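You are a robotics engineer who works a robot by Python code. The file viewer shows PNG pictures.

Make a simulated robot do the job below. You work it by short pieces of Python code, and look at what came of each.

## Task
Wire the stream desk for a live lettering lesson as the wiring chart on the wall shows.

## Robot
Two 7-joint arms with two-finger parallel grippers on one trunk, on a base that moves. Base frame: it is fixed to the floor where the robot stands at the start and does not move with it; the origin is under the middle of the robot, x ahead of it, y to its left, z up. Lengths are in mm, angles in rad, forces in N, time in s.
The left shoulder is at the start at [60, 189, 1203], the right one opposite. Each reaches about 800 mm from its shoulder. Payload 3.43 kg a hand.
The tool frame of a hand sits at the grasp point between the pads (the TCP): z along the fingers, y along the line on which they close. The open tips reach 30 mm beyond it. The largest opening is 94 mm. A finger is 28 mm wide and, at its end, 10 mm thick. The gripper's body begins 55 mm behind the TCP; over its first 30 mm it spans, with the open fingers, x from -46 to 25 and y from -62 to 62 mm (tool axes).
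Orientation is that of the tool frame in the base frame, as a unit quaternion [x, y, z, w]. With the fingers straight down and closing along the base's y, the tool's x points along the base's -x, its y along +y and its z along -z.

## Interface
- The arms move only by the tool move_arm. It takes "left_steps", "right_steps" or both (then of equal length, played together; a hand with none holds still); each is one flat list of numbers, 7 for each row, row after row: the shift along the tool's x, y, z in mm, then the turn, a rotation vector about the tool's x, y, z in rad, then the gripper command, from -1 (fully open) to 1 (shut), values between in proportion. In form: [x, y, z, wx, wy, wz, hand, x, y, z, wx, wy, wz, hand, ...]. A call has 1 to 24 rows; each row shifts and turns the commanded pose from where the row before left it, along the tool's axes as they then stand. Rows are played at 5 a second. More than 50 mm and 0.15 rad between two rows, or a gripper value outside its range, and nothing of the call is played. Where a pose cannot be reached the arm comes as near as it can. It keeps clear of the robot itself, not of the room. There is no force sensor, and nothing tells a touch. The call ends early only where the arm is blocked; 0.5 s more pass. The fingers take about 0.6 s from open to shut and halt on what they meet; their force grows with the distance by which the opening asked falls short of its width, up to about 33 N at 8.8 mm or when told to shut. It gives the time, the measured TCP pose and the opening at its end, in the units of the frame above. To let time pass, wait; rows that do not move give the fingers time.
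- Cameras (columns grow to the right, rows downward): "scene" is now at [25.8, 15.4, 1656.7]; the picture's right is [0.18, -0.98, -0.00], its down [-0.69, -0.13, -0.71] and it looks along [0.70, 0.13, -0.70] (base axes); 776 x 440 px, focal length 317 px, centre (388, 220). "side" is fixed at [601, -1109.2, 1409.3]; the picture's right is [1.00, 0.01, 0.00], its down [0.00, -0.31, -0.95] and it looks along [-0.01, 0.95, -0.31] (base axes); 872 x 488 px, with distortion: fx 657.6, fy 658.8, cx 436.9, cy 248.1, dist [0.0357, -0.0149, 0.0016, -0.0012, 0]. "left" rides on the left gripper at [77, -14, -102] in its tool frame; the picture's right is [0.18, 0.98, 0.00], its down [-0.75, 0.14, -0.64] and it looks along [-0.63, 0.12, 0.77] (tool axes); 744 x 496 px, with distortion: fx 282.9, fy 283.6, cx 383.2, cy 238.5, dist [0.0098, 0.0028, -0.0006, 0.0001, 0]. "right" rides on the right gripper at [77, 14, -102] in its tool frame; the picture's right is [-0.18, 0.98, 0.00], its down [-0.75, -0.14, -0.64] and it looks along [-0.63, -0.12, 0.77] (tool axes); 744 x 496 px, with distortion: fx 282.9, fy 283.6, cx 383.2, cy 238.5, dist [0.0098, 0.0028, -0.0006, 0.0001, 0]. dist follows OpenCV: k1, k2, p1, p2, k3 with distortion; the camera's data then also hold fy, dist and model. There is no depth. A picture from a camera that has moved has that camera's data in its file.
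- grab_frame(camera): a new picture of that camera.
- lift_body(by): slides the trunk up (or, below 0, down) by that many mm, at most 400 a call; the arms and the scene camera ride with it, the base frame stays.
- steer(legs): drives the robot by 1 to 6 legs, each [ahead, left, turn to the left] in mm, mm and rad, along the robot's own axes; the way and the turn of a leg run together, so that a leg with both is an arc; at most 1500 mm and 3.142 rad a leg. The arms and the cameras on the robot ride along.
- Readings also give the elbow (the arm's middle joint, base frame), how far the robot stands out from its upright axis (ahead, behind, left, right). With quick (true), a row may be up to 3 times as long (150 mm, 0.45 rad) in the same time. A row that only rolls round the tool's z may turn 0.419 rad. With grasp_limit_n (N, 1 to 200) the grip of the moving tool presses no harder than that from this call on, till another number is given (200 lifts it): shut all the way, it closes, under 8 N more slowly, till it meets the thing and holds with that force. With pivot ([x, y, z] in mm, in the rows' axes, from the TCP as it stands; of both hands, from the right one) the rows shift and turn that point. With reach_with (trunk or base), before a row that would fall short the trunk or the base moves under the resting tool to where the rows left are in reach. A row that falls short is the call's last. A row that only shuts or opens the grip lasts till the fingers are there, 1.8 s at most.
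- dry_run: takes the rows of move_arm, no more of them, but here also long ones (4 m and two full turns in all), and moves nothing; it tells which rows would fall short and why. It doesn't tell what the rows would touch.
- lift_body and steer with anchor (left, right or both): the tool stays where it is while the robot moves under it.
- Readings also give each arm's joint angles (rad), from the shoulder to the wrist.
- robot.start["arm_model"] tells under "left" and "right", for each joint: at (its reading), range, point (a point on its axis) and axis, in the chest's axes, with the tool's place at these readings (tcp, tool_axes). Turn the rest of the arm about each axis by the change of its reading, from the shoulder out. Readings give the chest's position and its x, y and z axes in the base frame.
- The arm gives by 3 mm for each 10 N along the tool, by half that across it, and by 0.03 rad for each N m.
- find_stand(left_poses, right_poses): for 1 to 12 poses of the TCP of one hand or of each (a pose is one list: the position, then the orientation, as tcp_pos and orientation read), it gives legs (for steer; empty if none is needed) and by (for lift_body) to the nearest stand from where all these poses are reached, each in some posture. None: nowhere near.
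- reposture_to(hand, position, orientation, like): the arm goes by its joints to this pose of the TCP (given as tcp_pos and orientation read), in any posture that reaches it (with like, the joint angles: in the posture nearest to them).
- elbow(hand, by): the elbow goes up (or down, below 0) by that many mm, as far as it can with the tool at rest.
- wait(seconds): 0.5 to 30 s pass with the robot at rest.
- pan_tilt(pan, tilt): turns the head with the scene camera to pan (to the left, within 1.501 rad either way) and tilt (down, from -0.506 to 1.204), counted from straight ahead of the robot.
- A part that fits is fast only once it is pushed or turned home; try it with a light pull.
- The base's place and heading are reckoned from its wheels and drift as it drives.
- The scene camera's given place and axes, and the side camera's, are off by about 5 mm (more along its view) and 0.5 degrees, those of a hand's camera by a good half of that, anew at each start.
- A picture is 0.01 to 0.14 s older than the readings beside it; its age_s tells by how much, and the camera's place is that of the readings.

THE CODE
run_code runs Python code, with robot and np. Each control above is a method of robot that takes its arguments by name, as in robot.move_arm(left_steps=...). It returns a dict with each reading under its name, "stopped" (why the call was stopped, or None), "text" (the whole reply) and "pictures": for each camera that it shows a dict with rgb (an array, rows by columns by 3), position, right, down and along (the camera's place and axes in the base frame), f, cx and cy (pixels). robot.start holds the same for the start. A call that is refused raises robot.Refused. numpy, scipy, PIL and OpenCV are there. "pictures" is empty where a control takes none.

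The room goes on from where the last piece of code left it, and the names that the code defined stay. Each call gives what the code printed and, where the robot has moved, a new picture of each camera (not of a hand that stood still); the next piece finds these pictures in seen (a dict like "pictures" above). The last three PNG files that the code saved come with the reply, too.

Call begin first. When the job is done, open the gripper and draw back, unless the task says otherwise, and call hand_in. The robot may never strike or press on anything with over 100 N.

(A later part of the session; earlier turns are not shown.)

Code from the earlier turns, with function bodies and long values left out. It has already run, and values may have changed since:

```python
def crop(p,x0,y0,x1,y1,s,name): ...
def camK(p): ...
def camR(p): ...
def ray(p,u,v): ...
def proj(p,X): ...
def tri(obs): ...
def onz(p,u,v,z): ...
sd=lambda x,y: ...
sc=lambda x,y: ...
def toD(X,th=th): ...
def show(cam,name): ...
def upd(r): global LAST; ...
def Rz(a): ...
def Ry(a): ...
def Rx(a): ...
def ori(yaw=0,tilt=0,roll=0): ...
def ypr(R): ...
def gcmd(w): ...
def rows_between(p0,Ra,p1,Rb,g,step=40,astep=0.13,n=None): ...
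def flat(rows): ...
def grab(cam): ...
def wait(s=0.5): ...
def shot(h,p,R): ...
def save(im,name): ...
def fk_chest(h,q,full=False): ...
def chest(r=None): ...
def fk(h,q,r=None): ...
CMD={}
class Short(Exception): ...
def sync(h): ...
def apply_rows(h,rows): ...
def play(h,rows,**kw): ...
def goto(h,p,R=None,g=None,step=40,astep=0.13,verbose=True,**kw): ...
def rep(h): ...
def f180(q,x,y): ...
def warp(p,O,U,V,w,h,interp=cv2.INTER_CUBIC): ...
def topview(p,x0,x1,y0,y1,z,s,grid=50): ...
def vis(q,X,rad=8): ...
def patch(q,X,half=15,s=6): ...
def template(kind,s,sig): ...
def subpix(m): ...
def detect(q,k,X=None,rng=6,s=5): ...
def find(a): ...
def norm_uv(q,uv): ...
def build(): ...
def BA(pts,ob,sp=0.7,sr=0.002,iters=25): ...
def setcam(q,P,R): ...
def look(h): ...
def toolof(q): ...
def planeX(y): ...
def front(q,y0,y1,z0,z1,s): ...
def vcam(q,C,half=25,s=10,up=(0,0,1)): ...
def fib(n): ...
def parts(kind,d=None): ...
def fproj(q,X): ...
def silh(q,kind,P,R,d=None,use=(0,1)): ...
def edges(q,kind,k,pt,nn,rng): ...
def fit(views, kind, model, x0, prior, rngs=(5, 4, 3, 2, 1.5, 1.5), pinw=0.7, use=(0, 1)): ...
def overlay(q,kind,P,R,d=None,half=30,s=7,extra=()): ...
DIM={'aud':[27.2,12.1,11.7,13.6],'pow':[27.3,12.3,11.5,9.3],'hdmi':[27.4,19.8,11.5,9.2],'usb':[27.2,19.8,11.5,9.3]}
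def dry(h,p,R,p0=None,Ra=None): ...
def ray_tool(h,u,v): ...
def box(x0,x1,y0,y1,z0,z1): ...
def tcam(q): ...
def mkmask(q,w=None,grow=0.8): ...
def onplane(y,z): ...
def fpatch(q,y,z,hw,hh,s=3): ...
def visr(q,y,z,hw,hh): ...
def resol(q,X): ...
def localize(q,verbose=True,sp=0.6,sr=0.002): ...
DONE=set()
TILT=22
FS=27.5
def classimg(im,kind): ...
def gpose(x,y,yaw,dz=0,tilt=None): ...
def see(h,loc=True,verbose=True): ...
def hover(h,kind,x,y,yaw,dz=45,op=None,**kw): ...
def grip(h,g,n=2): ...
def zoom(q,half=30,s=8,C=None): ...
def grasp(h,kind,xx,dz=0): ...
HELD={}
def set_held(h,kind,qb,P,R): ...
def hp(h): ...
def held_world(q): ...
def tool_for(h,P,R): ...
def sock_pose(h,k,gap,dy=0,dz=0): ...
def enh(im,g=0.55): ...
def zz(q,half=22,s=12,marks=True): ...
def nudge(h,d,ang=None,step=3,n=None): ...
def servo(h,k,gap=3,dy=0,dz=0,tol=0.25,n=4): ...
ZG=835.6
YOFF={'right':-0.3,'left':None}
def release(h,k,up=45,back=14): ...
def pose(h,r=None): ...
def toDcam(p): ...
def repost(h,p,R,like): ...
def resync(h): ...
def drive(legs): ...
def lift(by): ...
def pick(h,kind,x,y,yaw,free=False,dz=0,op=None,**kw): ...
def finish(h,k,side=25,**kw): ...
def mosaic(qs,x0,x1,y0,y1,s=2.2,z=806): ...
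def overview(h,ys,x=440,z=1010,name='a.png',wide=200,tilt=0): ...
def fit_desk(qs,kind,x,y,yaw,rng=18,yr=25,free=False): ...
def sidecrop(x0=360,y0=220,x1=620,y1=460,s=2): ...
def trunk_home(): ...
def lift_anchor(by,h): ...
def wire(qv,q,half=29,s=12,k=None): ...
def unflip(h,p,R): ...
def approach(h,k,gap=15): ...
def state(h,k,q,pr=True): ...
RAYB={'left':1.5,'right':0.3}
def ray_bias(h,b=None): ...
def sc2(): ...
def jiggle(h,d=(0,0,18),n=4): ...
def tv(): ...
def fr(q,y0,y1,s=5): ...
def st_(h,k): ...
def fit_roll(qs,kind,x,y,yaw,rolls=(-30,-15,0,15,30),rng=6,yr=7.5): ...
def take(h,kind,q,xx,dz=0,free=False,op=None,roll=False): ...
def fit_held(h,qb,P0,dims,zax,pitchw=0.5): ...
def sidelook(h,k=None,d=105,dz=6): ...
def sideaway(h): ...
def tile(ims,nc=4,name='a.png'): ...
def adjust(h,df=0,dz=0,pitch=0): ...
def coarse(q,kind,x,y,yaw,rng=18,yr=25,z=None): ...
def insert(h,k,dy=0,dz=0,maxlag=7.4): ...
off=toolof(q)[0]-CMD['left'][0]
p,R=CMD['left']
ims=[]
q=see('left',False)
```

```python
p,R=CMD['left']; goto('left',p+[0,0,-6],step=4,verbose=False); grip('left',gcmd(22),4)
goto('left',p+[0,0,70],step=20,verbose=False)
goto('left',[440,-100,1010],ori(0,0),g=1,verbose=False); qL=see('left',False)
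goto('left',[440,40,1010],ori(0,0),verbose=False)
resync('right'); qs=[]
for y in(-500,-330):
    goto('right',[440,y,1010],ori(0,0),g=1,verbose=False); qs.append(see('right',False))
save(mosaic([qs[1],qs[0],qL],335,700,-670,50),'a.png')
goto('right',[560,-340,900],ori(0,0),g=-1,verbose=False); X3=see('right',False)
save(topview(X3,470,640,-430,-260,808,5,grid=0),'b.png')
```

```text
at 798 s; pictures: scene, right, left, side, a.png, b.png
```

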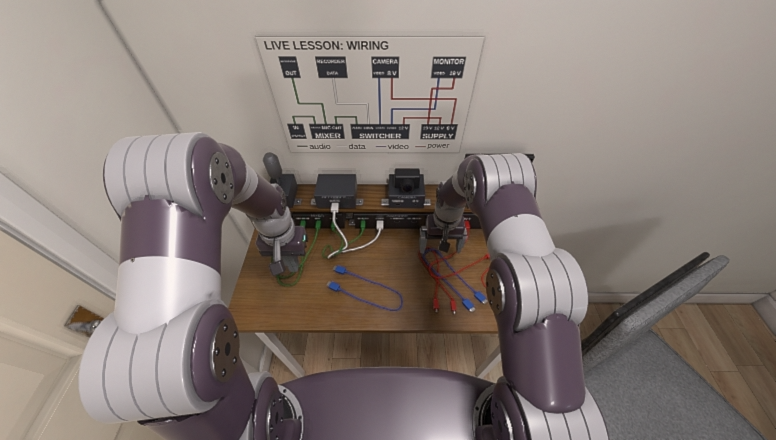

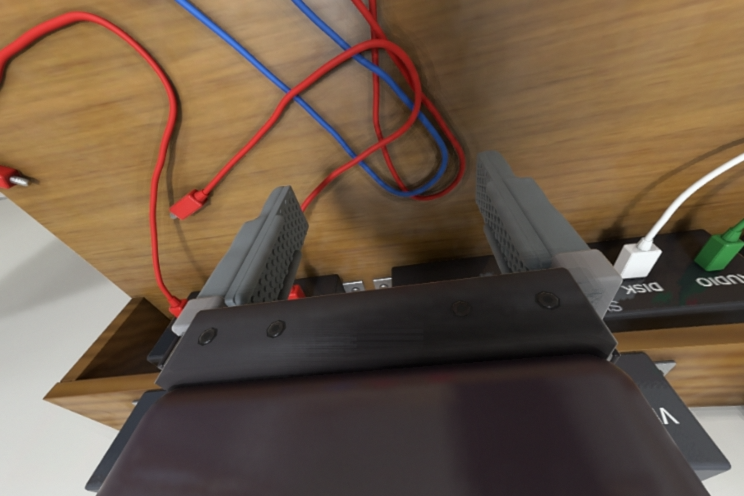

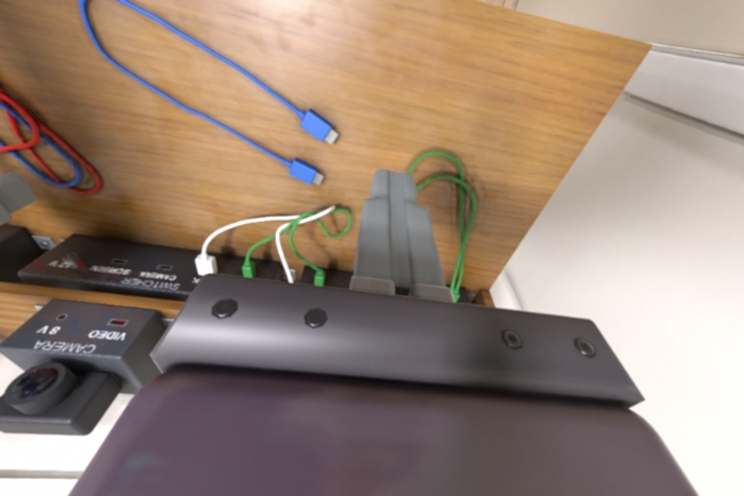

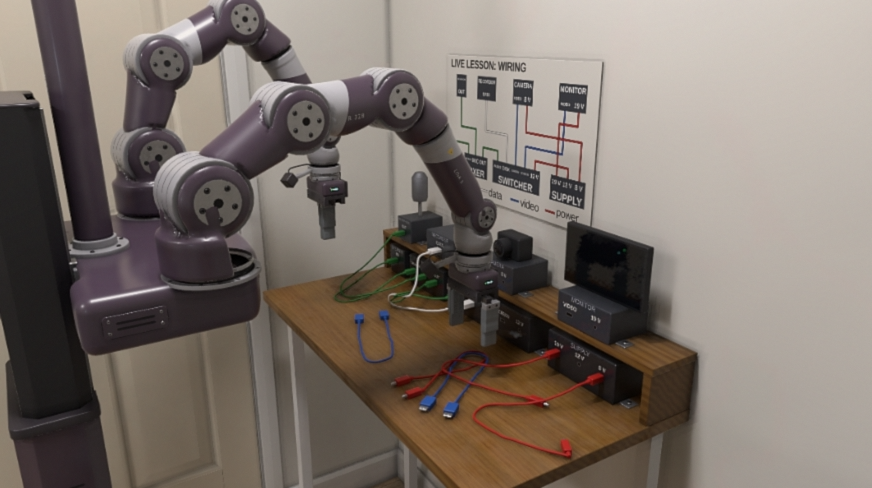

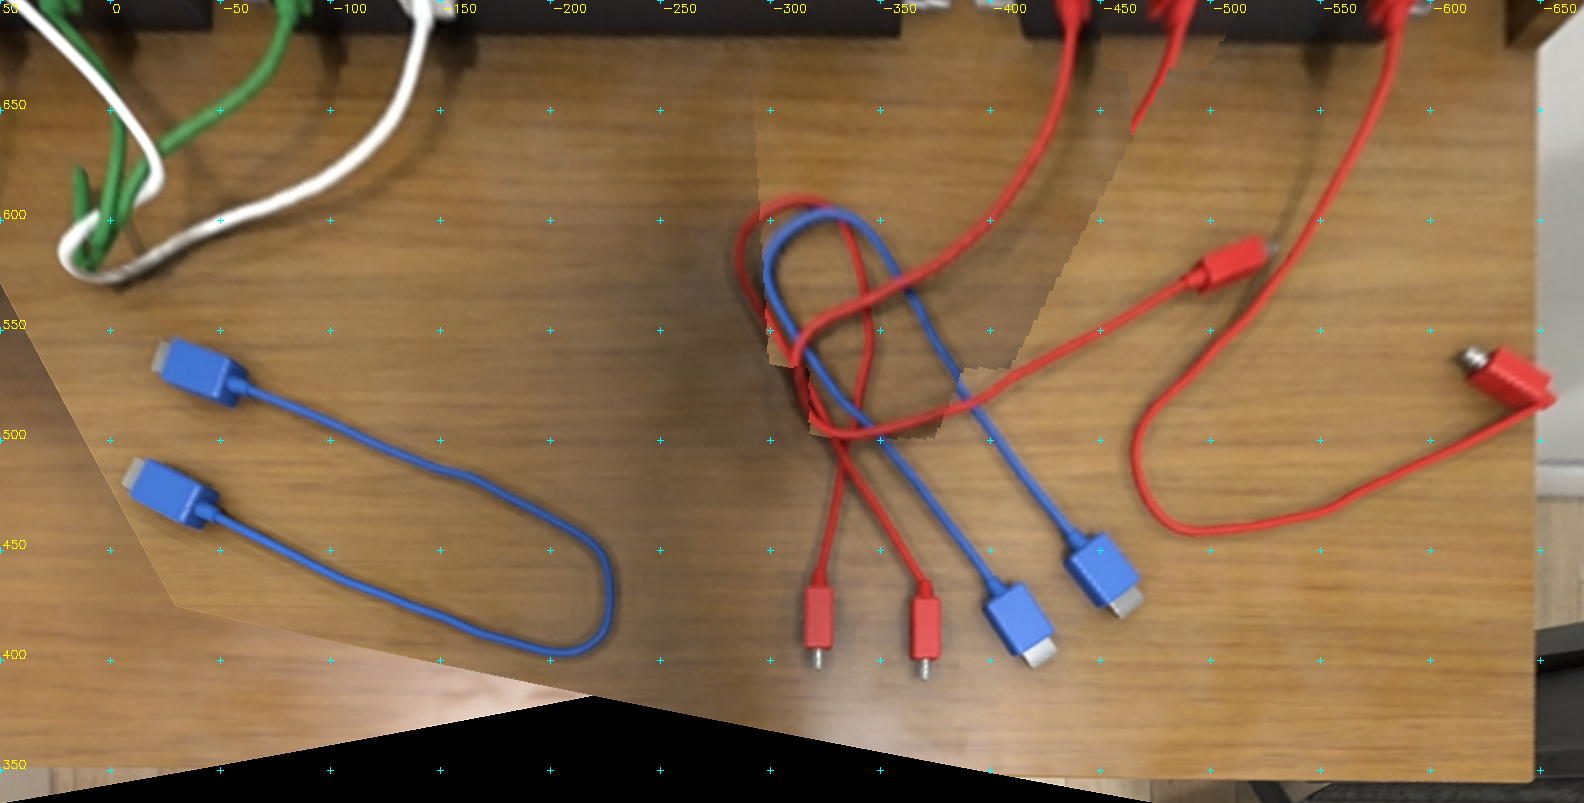

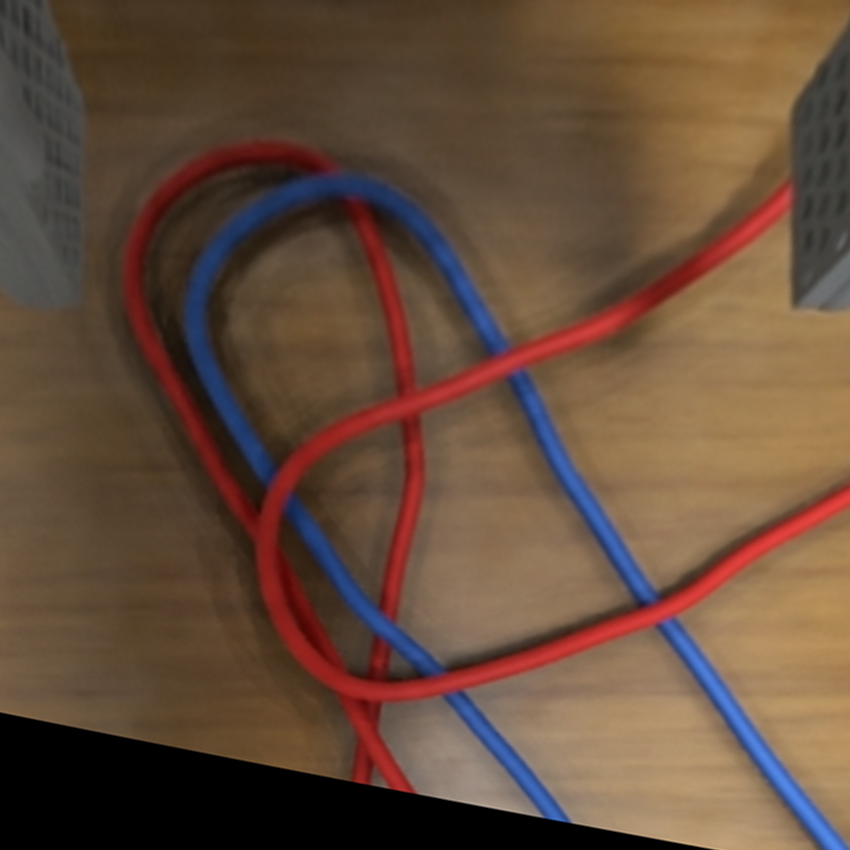

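```python
goto('right',[480,-420,980],ori(0,0),verbose=False); goto('right',[430,-480,1010],ori(0,0),verbose=False)
DIM['hdmi']=[27.4,19.6,11.2,9.2]; RAYB['left']=1.5
goto('left',[500,-50,930],ori(40,10),g=gcmd(44),verbose=False); resync('left')
q,xx,im=pick('left','hdmi',539,-27,65)
ims=take('left','hdmi',q,xx)
p,R=CMD['left']; goto('left',p+[0,-10,60],step=12,verbose=False)
goto('left',[560,-180,910],ori(5,8),step=14,verbose=False)
approach('left','SW_CAM',gap=25)
qr=sidelook('left',d=105,dz=10); q=see('left'); print(state('left','SW_CAM',q))
tile(ims[:1]+[zz(HELD['left']['qb'],s=9),zz(q,s=9),wire(qr,q,half=26,s=9)])
```

```text
left p [529.18 -49.02 879.9 ] err [ 1.8   2.91 -0.7 ] ypr [64.94 21.82 -0.01] w 44.4 q [-0.29  0.66  0.94  1.02 -0.73  0.58  2.06] t 803.1
 plug hdmi [533.75 -32.57  70.04   0.02  -0.63   0.11] e 0.19 n 158 coarse 0.91
 at bottom [ 0.68 -0.4  -0.06]
 plug hdmi [534.05 -33.18  71.86  -0.15  -0.61   0.94] e 0.34 n 152 coarse 0.87
 held [-14.6    0.27  36.56] pitch -0.48
 w 18.7
left p [ 594.52 -218.43  886.  ] err [-0.19 -0.27  0.09] ypr [-0.3  10.27  0.32] w 18.7 q [-0.45  1.05  0.47  0.85 -0.14  0.62  0.54] t 813.9
left p [ 624.61 -218.66  870.3 ] err [-0.09 -0.51 -0.61] ypr [-0.66 22.15  0.14] w 18.8 q [-0.45  1.07  0.56  0.79 -0.42  0.41  0.8 ] t 815.3
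localize: too few
 loc left n 20 1 dx [-1.66  0.24 -0.14 -0.24  0.43 -1.82] res 0.09
(array([-25.78,  -0.22,  -1.06]), array([ 0.  ,  0.01, -0.  ]), array([-25.,   0.,  -0.]))
at 821 s; pictures: scene, right, left, side, a.png
```

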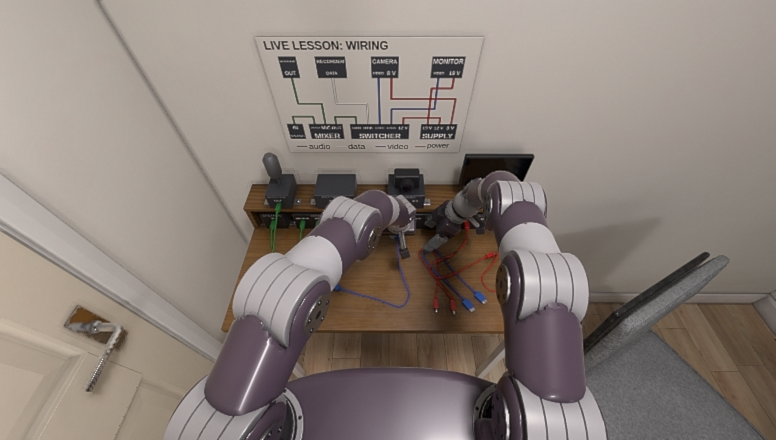

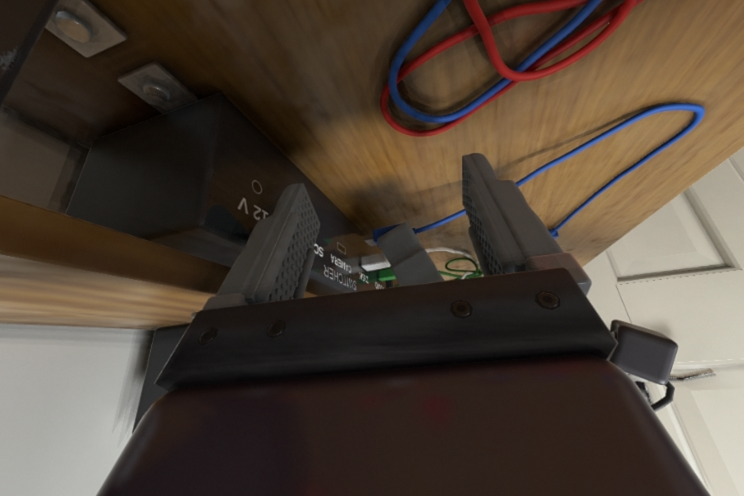

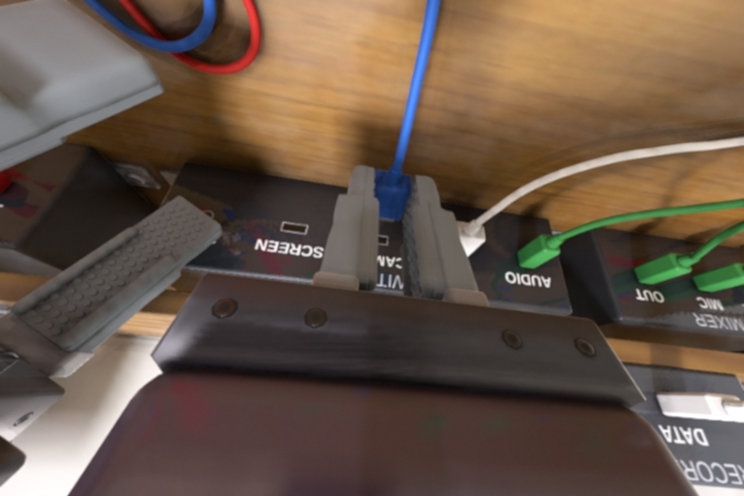

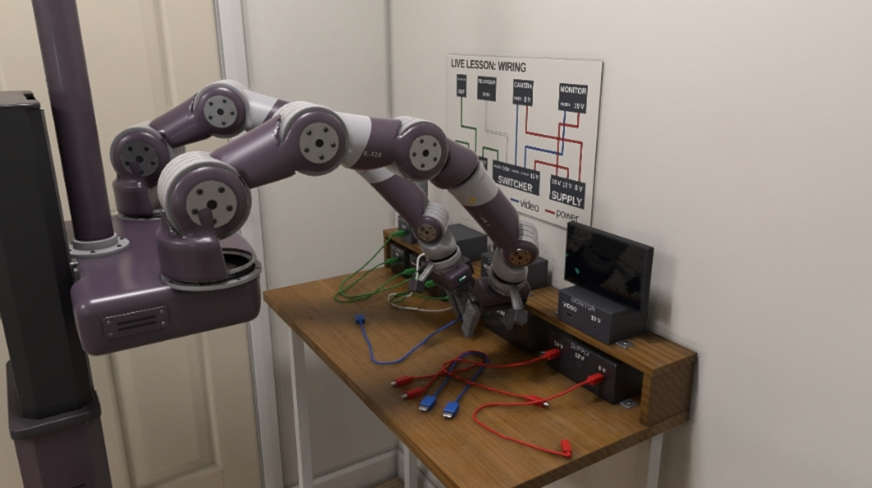

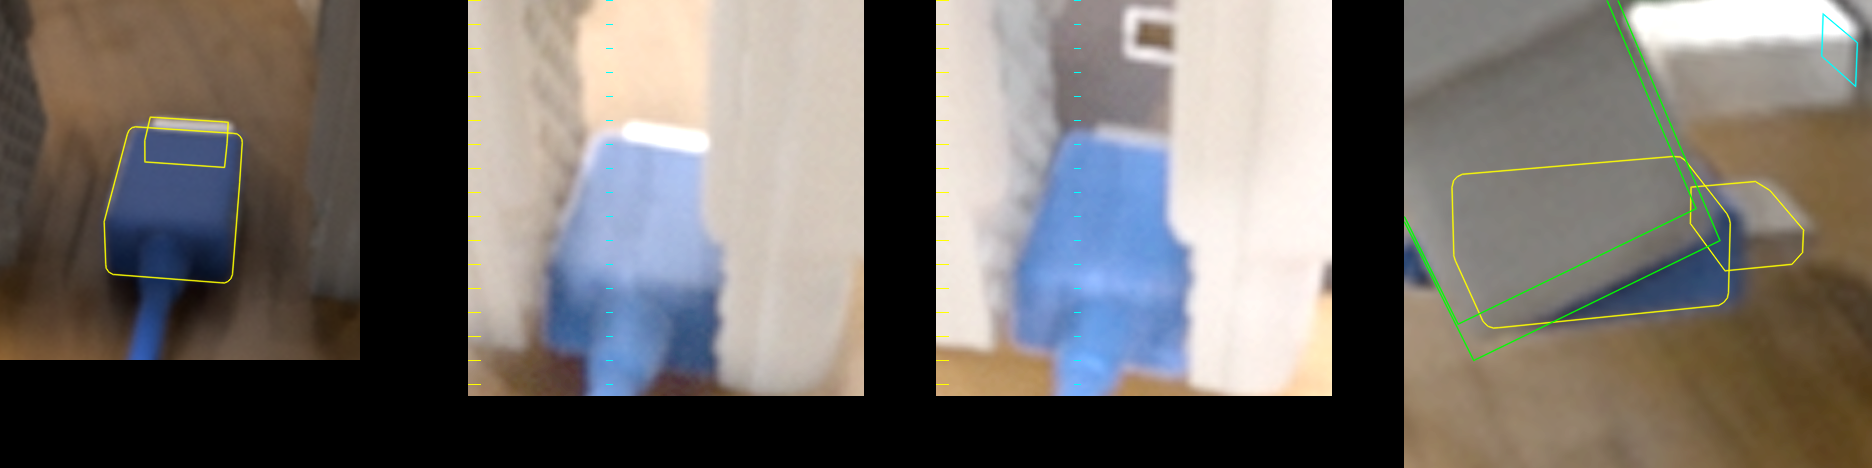

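```python
import inspect
adjust('left',1.3,0,0.5); sideaway('left'); goto('right',[430,-480,1010],ori(0,0)); tile(finish('left','SW_CAM'))
```

```text
right p [ 431.29 -478.15 1011.8 ] err [1.29 1.85 1.8 ] ypr [-0.24  0.08 -0.14] w 80.2 q [ 0.3   0.33  0.48  1.84 -0.    0.48 -0.29] t 825.4
 loc left n 23 2 dx [-1.79  0.31 -0.14 -0.16  0.4  -2.59] res 0.1
 start [-3.74 -0.34  0.22] [ 0.16 -0.09 -0.12] base [1.83 1.43 0.37]
 depth/lag/z 2.3/0.7/0.6 3.2/2.3/0.6 3.9/3.6/0.6 4.8/4.7/0.6 8.1/3.4/0.6 9.0/4.0/0.6 9.0/5.5/0.5 end [ 9.01 -0.06  0.55] click True
 pull test: moved 0.03
 loc left n 33 1 dx [-0.79 -0.65  0.01 -0.53  1.1  -1.75] res 0.06
OK True
at 845 s; pictures: scene, right, left, side, a.png
```

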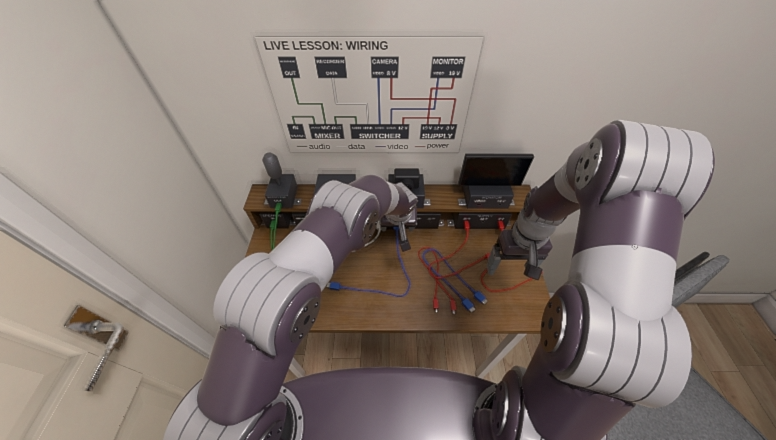

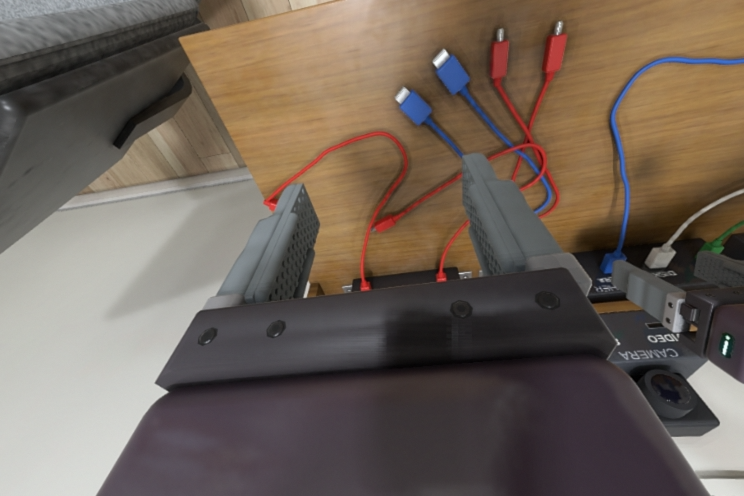

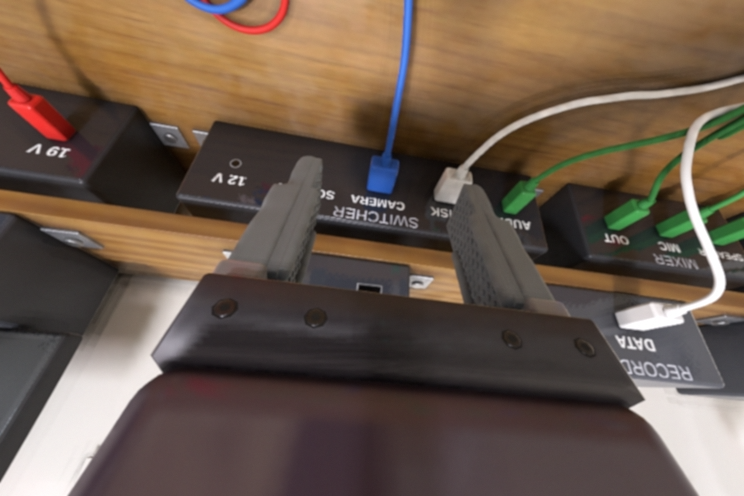

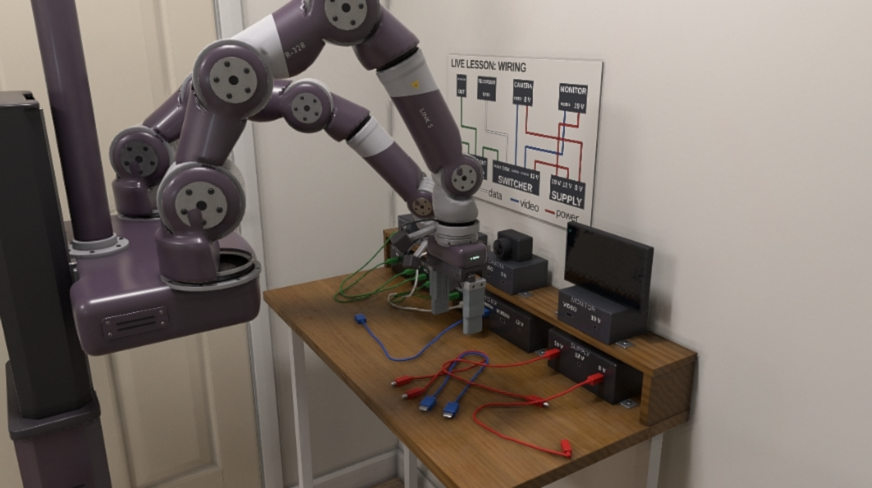

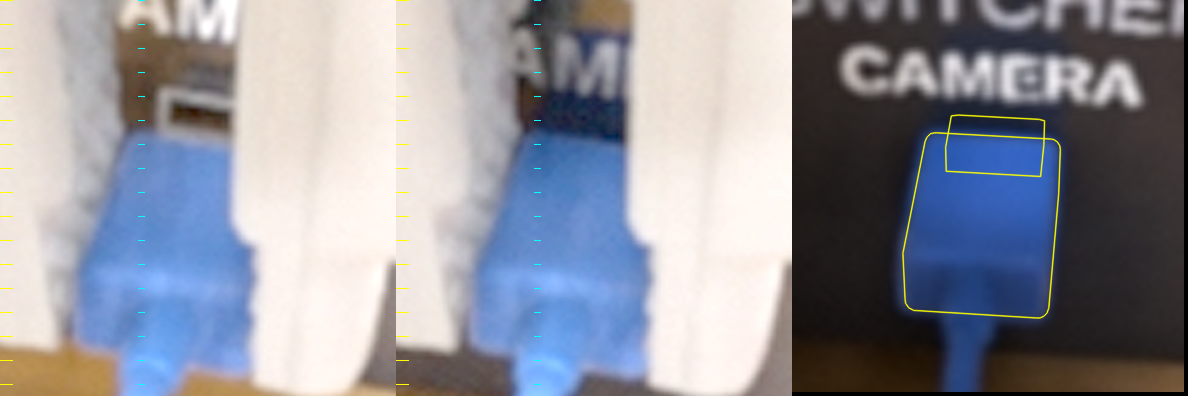

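```python
goto('left',[480,-120,1010],ori(0,5)); goto('left',[440,40,1010],ori(0,0))
qs=overview('right',[-330,-500])
print(DIM,ZG,FS,TILT,YOFF,RAYB)
```

```text
left p [ 481.54 -119.9  1011.6 ] err [1.54 0.1  1.6 ] ypr [-0.2   5.04  0.06] w 69.5 q [-0.33  0.3   0.69  1.51 -0.06  0.55  0.36] t 846.0
left p [ 440.97   41.89 1011.4 ] err [0.97 1.89 1.4 ] ypr [-0.35 -0.    0.  ] w 69.5 q [ 0.11  0.19  0.73  1.68 -0.    0.54 -0.12] t 847.6
{'aud': [27.2, 12.1, 11.7, 13.6], 'pow': [27.3, 12.3, 11.5, 9.3], 'hdmi': [27.4, 19.6, 11.2, 9.2], 'usb': [27.5, 19.4, 12.0, 9.0]} 835.6 27.5 22 {'right': -0.3, 'left': 0.2} {'left': 1.5, 'right': 0.3}
at 851 s; pictures: scene, right, left, side, a.png
```

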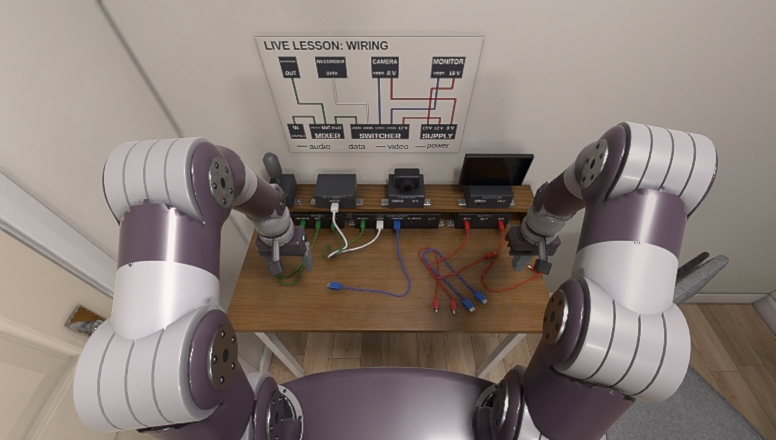

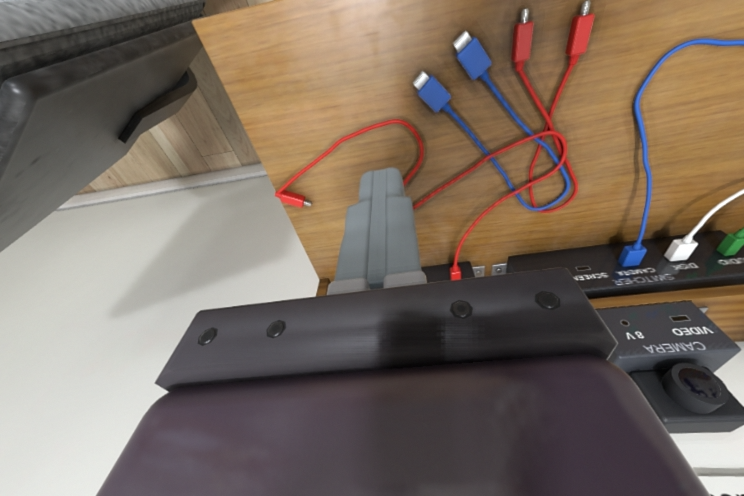

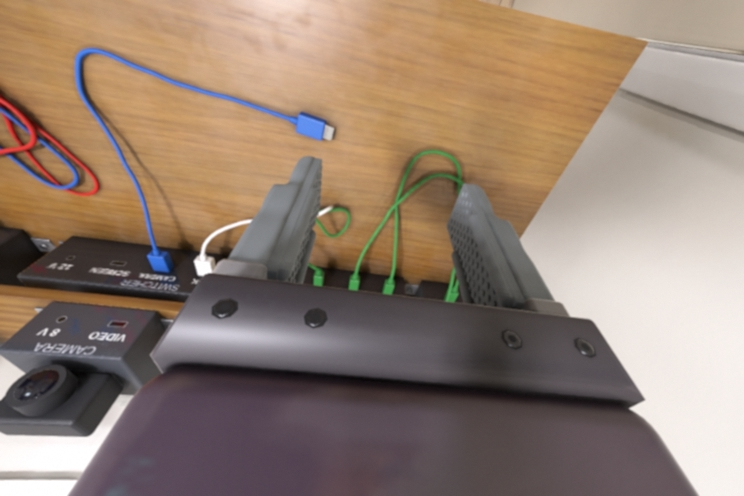

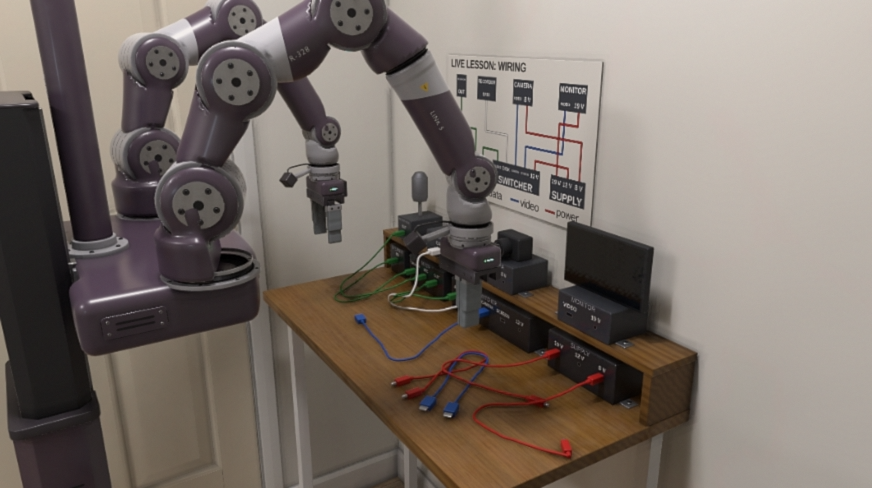

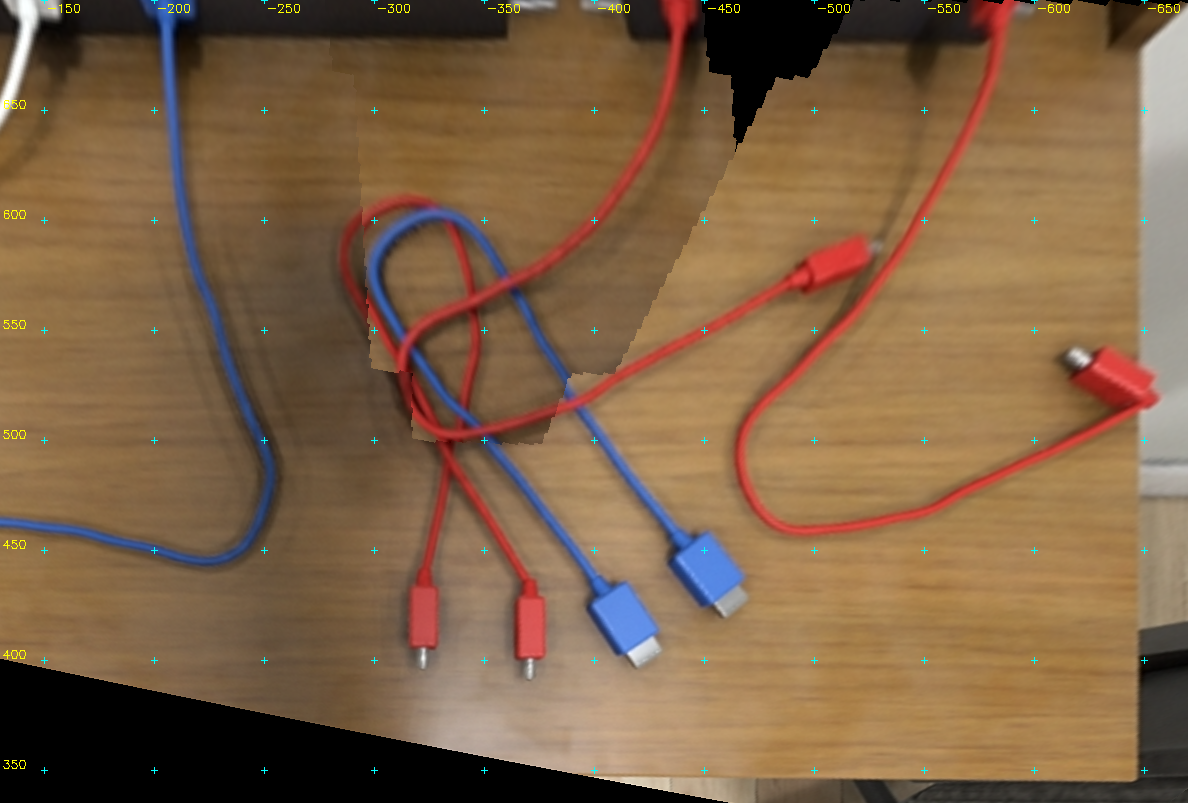

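```python
print(dry('right',*gpose(585,-522,-65,45)))
q,xx,im=pick('right','pow',585,-522,-65,op=26)
tv=topview(q,500,660,-600,-440,806,4,grid=20)
tile([im,tv])
```

```text
every row is in reach
right p [ 573.91 -498.79  882.4 ] err [ 0.53 -1.71  1.8 ] ypr [-65.09  21.78  -0.26] w 26.1 q [ 0.12  0.83  0.72  1.03 -0.77  0.48  1.7 ] t 854.4
 plug pow [ 585.73 -520.03  -68.17    0.     -0.42    0.44] e 0.21 n 127 coarse 0.90
at 855 s; pictures: scene, right, side, a.png
```

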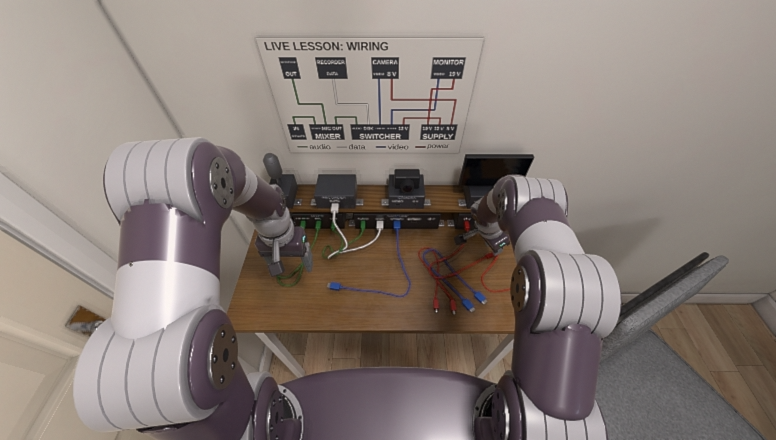

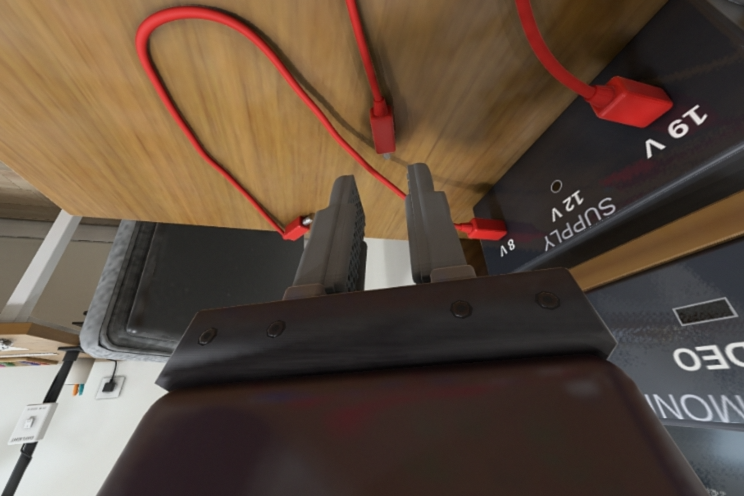

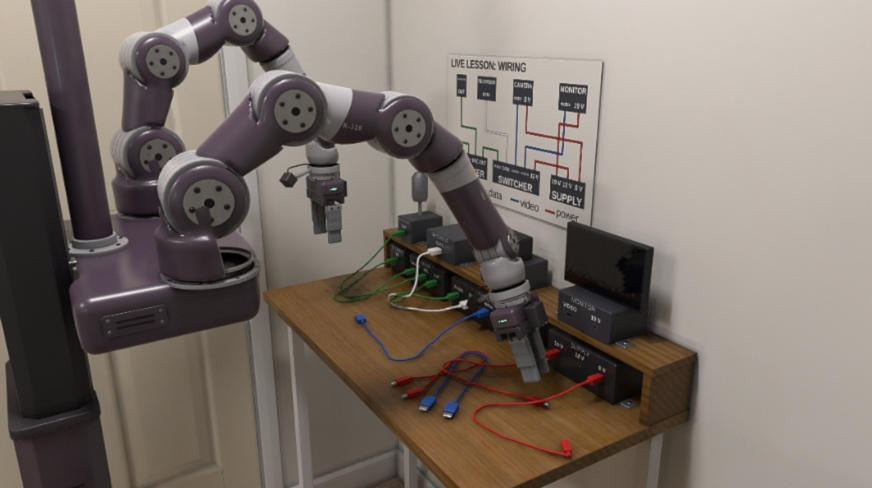

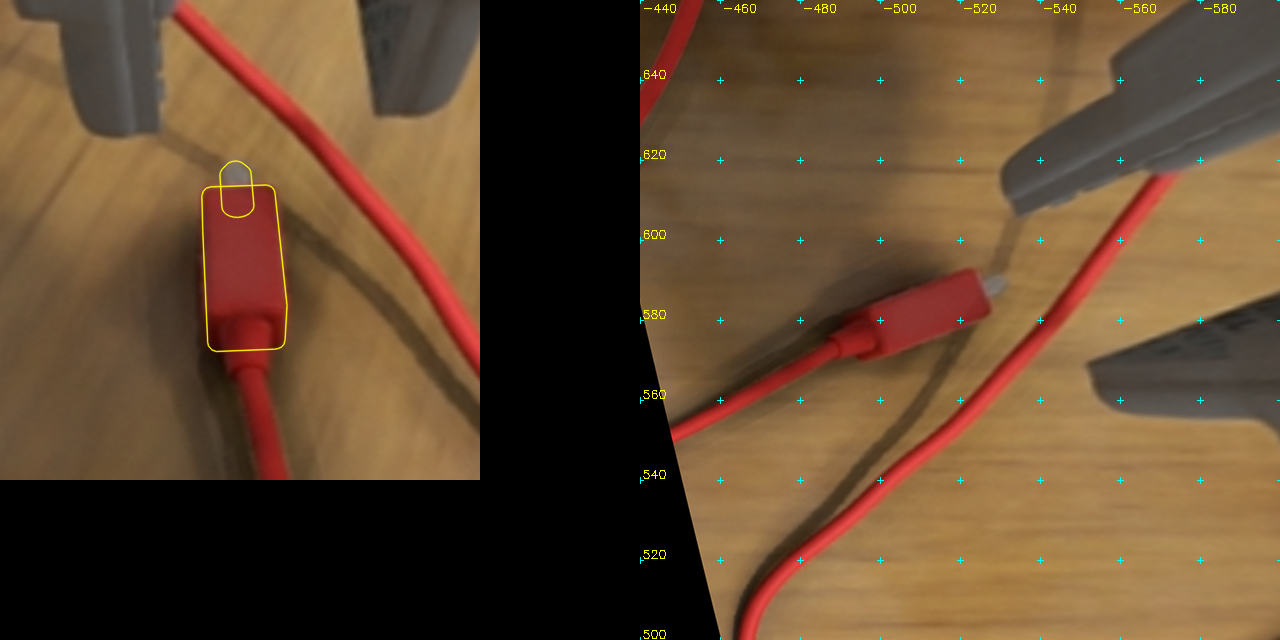

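```python
xx2=xx.copy(); xx2[:2]-=3*Rz(xx[2])[:2,0]
ims=take('right','pow',q,xx2,dz=1,op=21)
p,R=CMD['right']
goto('right',p-14*Rz(xx[2])[:,0]+[0,0,4],step=7)
goto('right',CMD['right'][0]+[0,0,60],step=15)
tile(ims)
```

```text
at bottom [0.6  1.35 0.55]
 plug pow [ 585.53 -520.48  -69.37   -0.      0.15   -0.1 ] e 0.20 n 116 coarse 0.84
 held [-18.44  -1.05  39.68] pitch 0.28
 w 11.3
right p [ 570.23 -478.68  842.4 ] err [ 1.77 -0.47  1.91] ypr [-68.5   21.87  -0.31] w 11.3 q [ 0.07  0.94  0.75  0.93 -0.8   0.49  1.83] t 859.9
right p [ 568.29 -479.8   901.6 ] err [-0.17 -1.59  1.11] ypr [-68.53  21.8   -0.45] w 11.3 q [ 0.07  0.76  0.74  1.06 -0.73  0.53  1.75] t 861.1
at 861 s; pictures: scene, right, side, a.png
```

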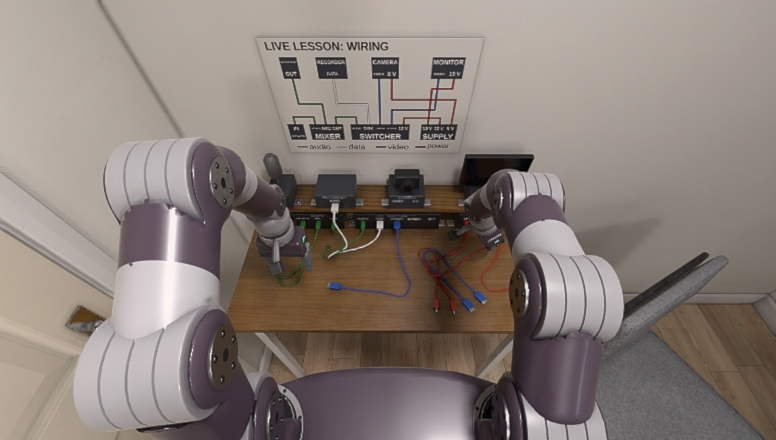

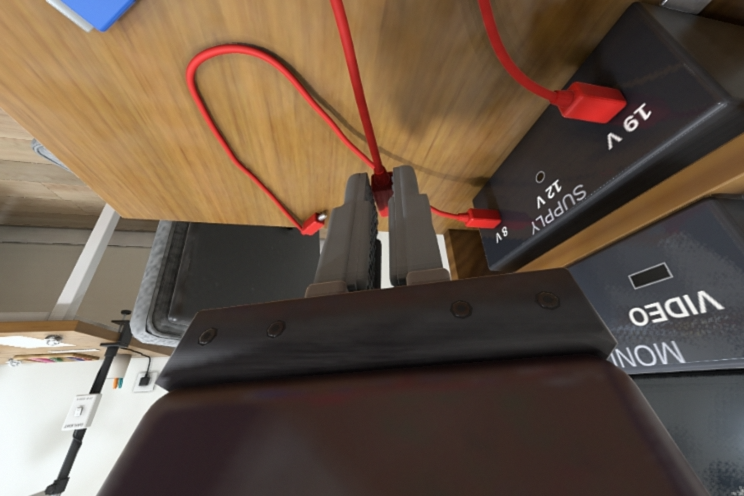

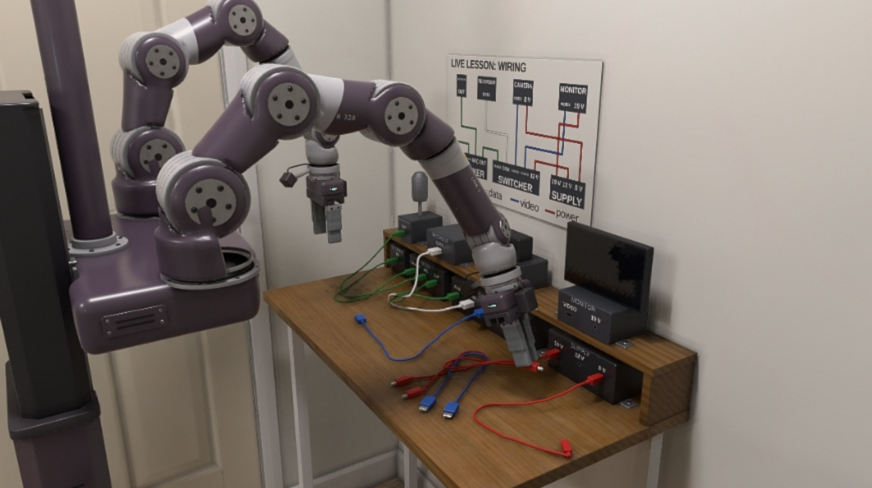

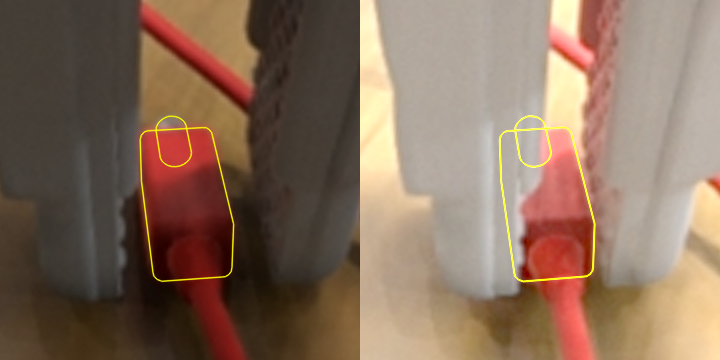

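```python
goto('right',[550,-520,1030],ori(-75,15),step=25)
goto('right',[490,-660,1050],ori(-90,12),step=25)
wait(0.5)
```

```text
right p [ 551.47 -519.35 1030.6 ] err [1.47 0.65 0.6 ] ypr [-75.32  14.88   0.06] w 11.3 q [ 0.21  0.5   0.58  1.26 -0.35  0.72  1.36] t 862.8
right p [ 488.26 -661.09 1049.8 ] err [-1.74 -1.09 -0.2 ] ypr [-90.44  11.82  -0.09] w 11.3 q [ 0.56  0.51  0.52  1.23 -0.25  0.79  1.2 ] t 865.0
at 866 s; pictures: scene, right, side
```

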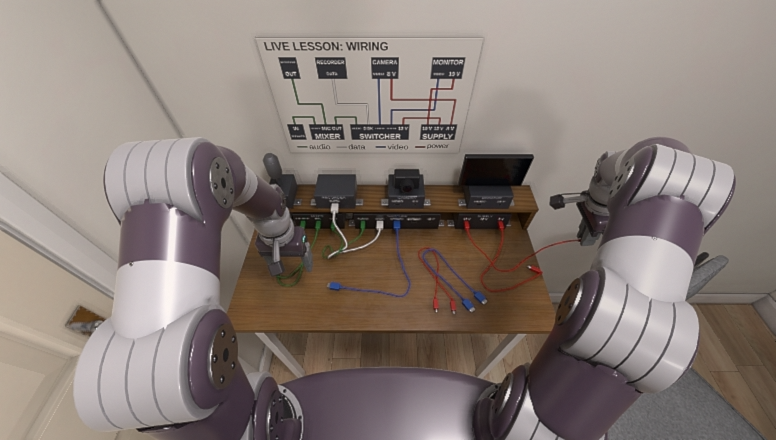

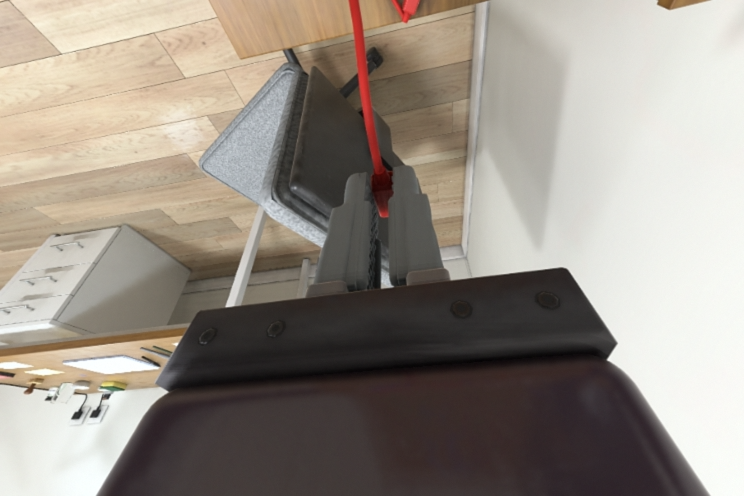

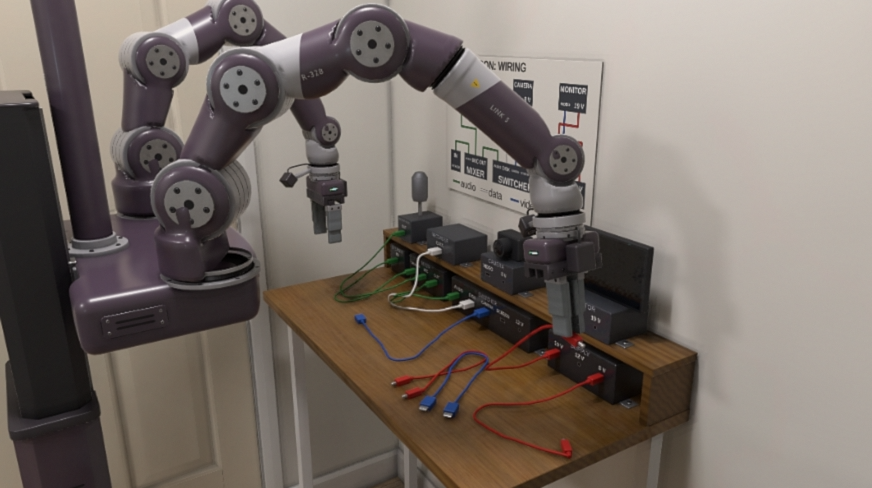

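```python
print(dry('left',[440,-200,1000],ori(-75,8)))
goto('left',[440,-200,1000],ori(-75,8))
print(dry('left',[430,-380,960],ori(-150,15)))
print(dry('left',*gpose(408,-420,-150,45)))
print(dry('left',*gpose(408,-420,-150,0)))
```

```text
every row is in reach
left p [ 440.05 -199.48 1000.8 ] err [0.05 0.52 0.8 ] ypr [-74.79   8.09   0.  ] w 69.5 q [-0.47  0.29  0.74  1.52  0.21  0.5  -1.02] t 868.3
every row is in reach
left hand would fall short: row 11 (row 11: joint 6 at its end (1 is at the shoulder); short by 10.0 mm and 0.052 rad; another posture of the arm reaches the last pose; with reach_with the robot looks for a place from which the rows are in reach)
left hand would fall short: row 11 (row 11: joint 6 at its end (1 is at the shoulder); short by 9.0 mm and 0.052 rad; another posture of the arm reaches the last pose; with reach_with the robot looks for a place from which the rows are in reach)
at 868 s; pictures: scene, left, side
```

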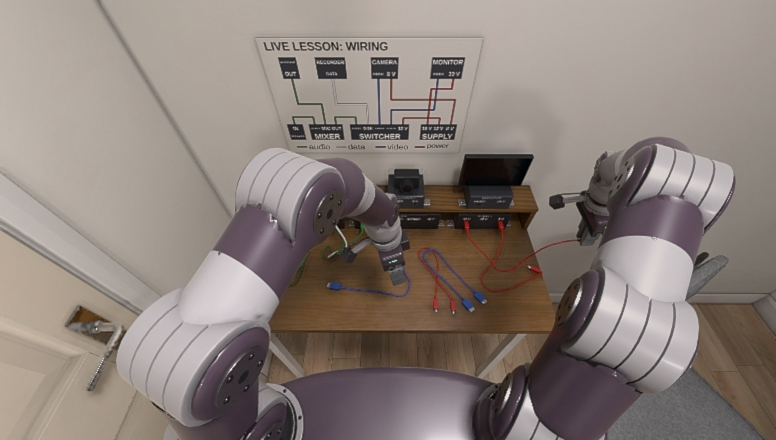

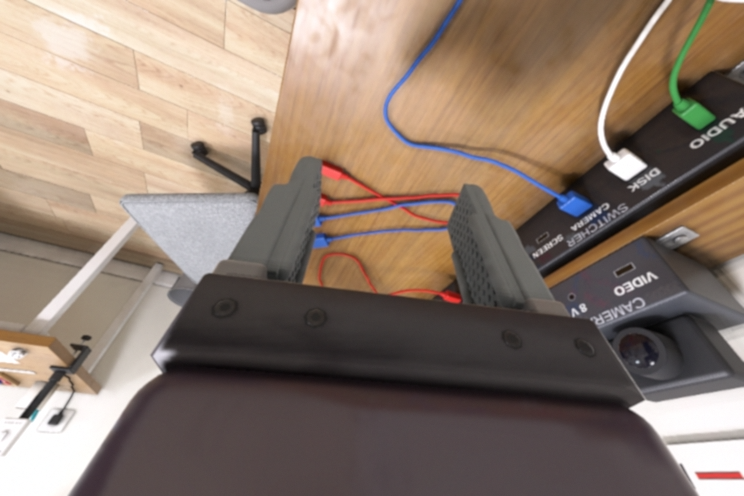

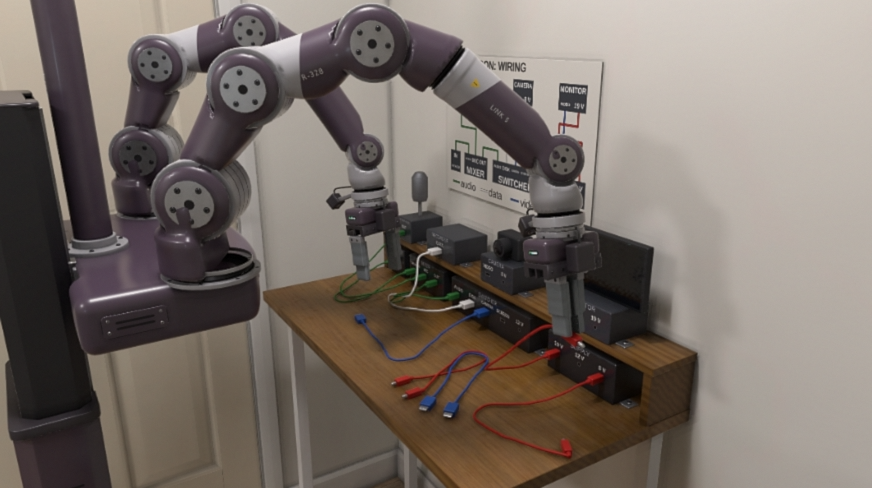

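```python
am=robot.start['arm_model']['left']
print([ (j['range']) for j in am['joints']] if 'joints' in am else am)
goto('left',[430,-370,970],ori(-150,12))
print(dry('left',*gpose(408,-420,-150,0)))
```

```text
{'at': [-0.04922, 0.70075, 0.16511, 1.68407, -0.00017, 0.59062, 0.04922], 'range': [[-2.25147, 2.25147], [-0.31416, 2.70526], [-0.45379, 1.65806], [0.03491, 2.56563], [-2.86234, 2.86234], [-2.00713, 0.95993], [-3.00197, 3.00197]], 'point': [[58.0, 188.7, -99.5], [57.8, 188.7, 0.5], [159.9, 183.7, 122.1], [303.0, 176.6, 198.8], [380.0, 172.8, 146.4], [482.7, 167.8, -6.1], [482.9, 167.8, -76.1]], 'axis': [[-0.0018, -0.0001, 1.0], [0.0491, 0.9988, 0.0002], [0.0491, 0.9988, 0.0002], [0.0491, 0.9988, 0.0002], [-0.5585, 0.0273, 0.8291], [0.0492, 0.9988, 0.0003], [-0.0027, -0.0001, 1.0]], 'slides': [False, False, False, False, False, False, False], 'tcp': [483.3, 167.8, -211.1], 'tool_axes': [[-1.0, 0.0001, -0.0027], [0.0001, 1.0, 0.0001], [0.0027, 0.0001, -1.0]]}
left p [ 429.23 -369.09  971.2 ] err [-0.77  0.91  1.2 ] ypr [-150.23   12.08   -0.27] w 69.5 q [-0.76  0.83  0.5   0.94  0.25  0.95 -2.02] t 871.2
left hand would fall short: row 4 (row 4: joint 6 at its end (1 is at the shoulder); short by 21.0 mm and 0.035 rad; another posture of the arm reaches the last pose; with reach_with the robot looks for a place from which the rows are in reach)
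at 871 s; pictures: scene, left, side
```

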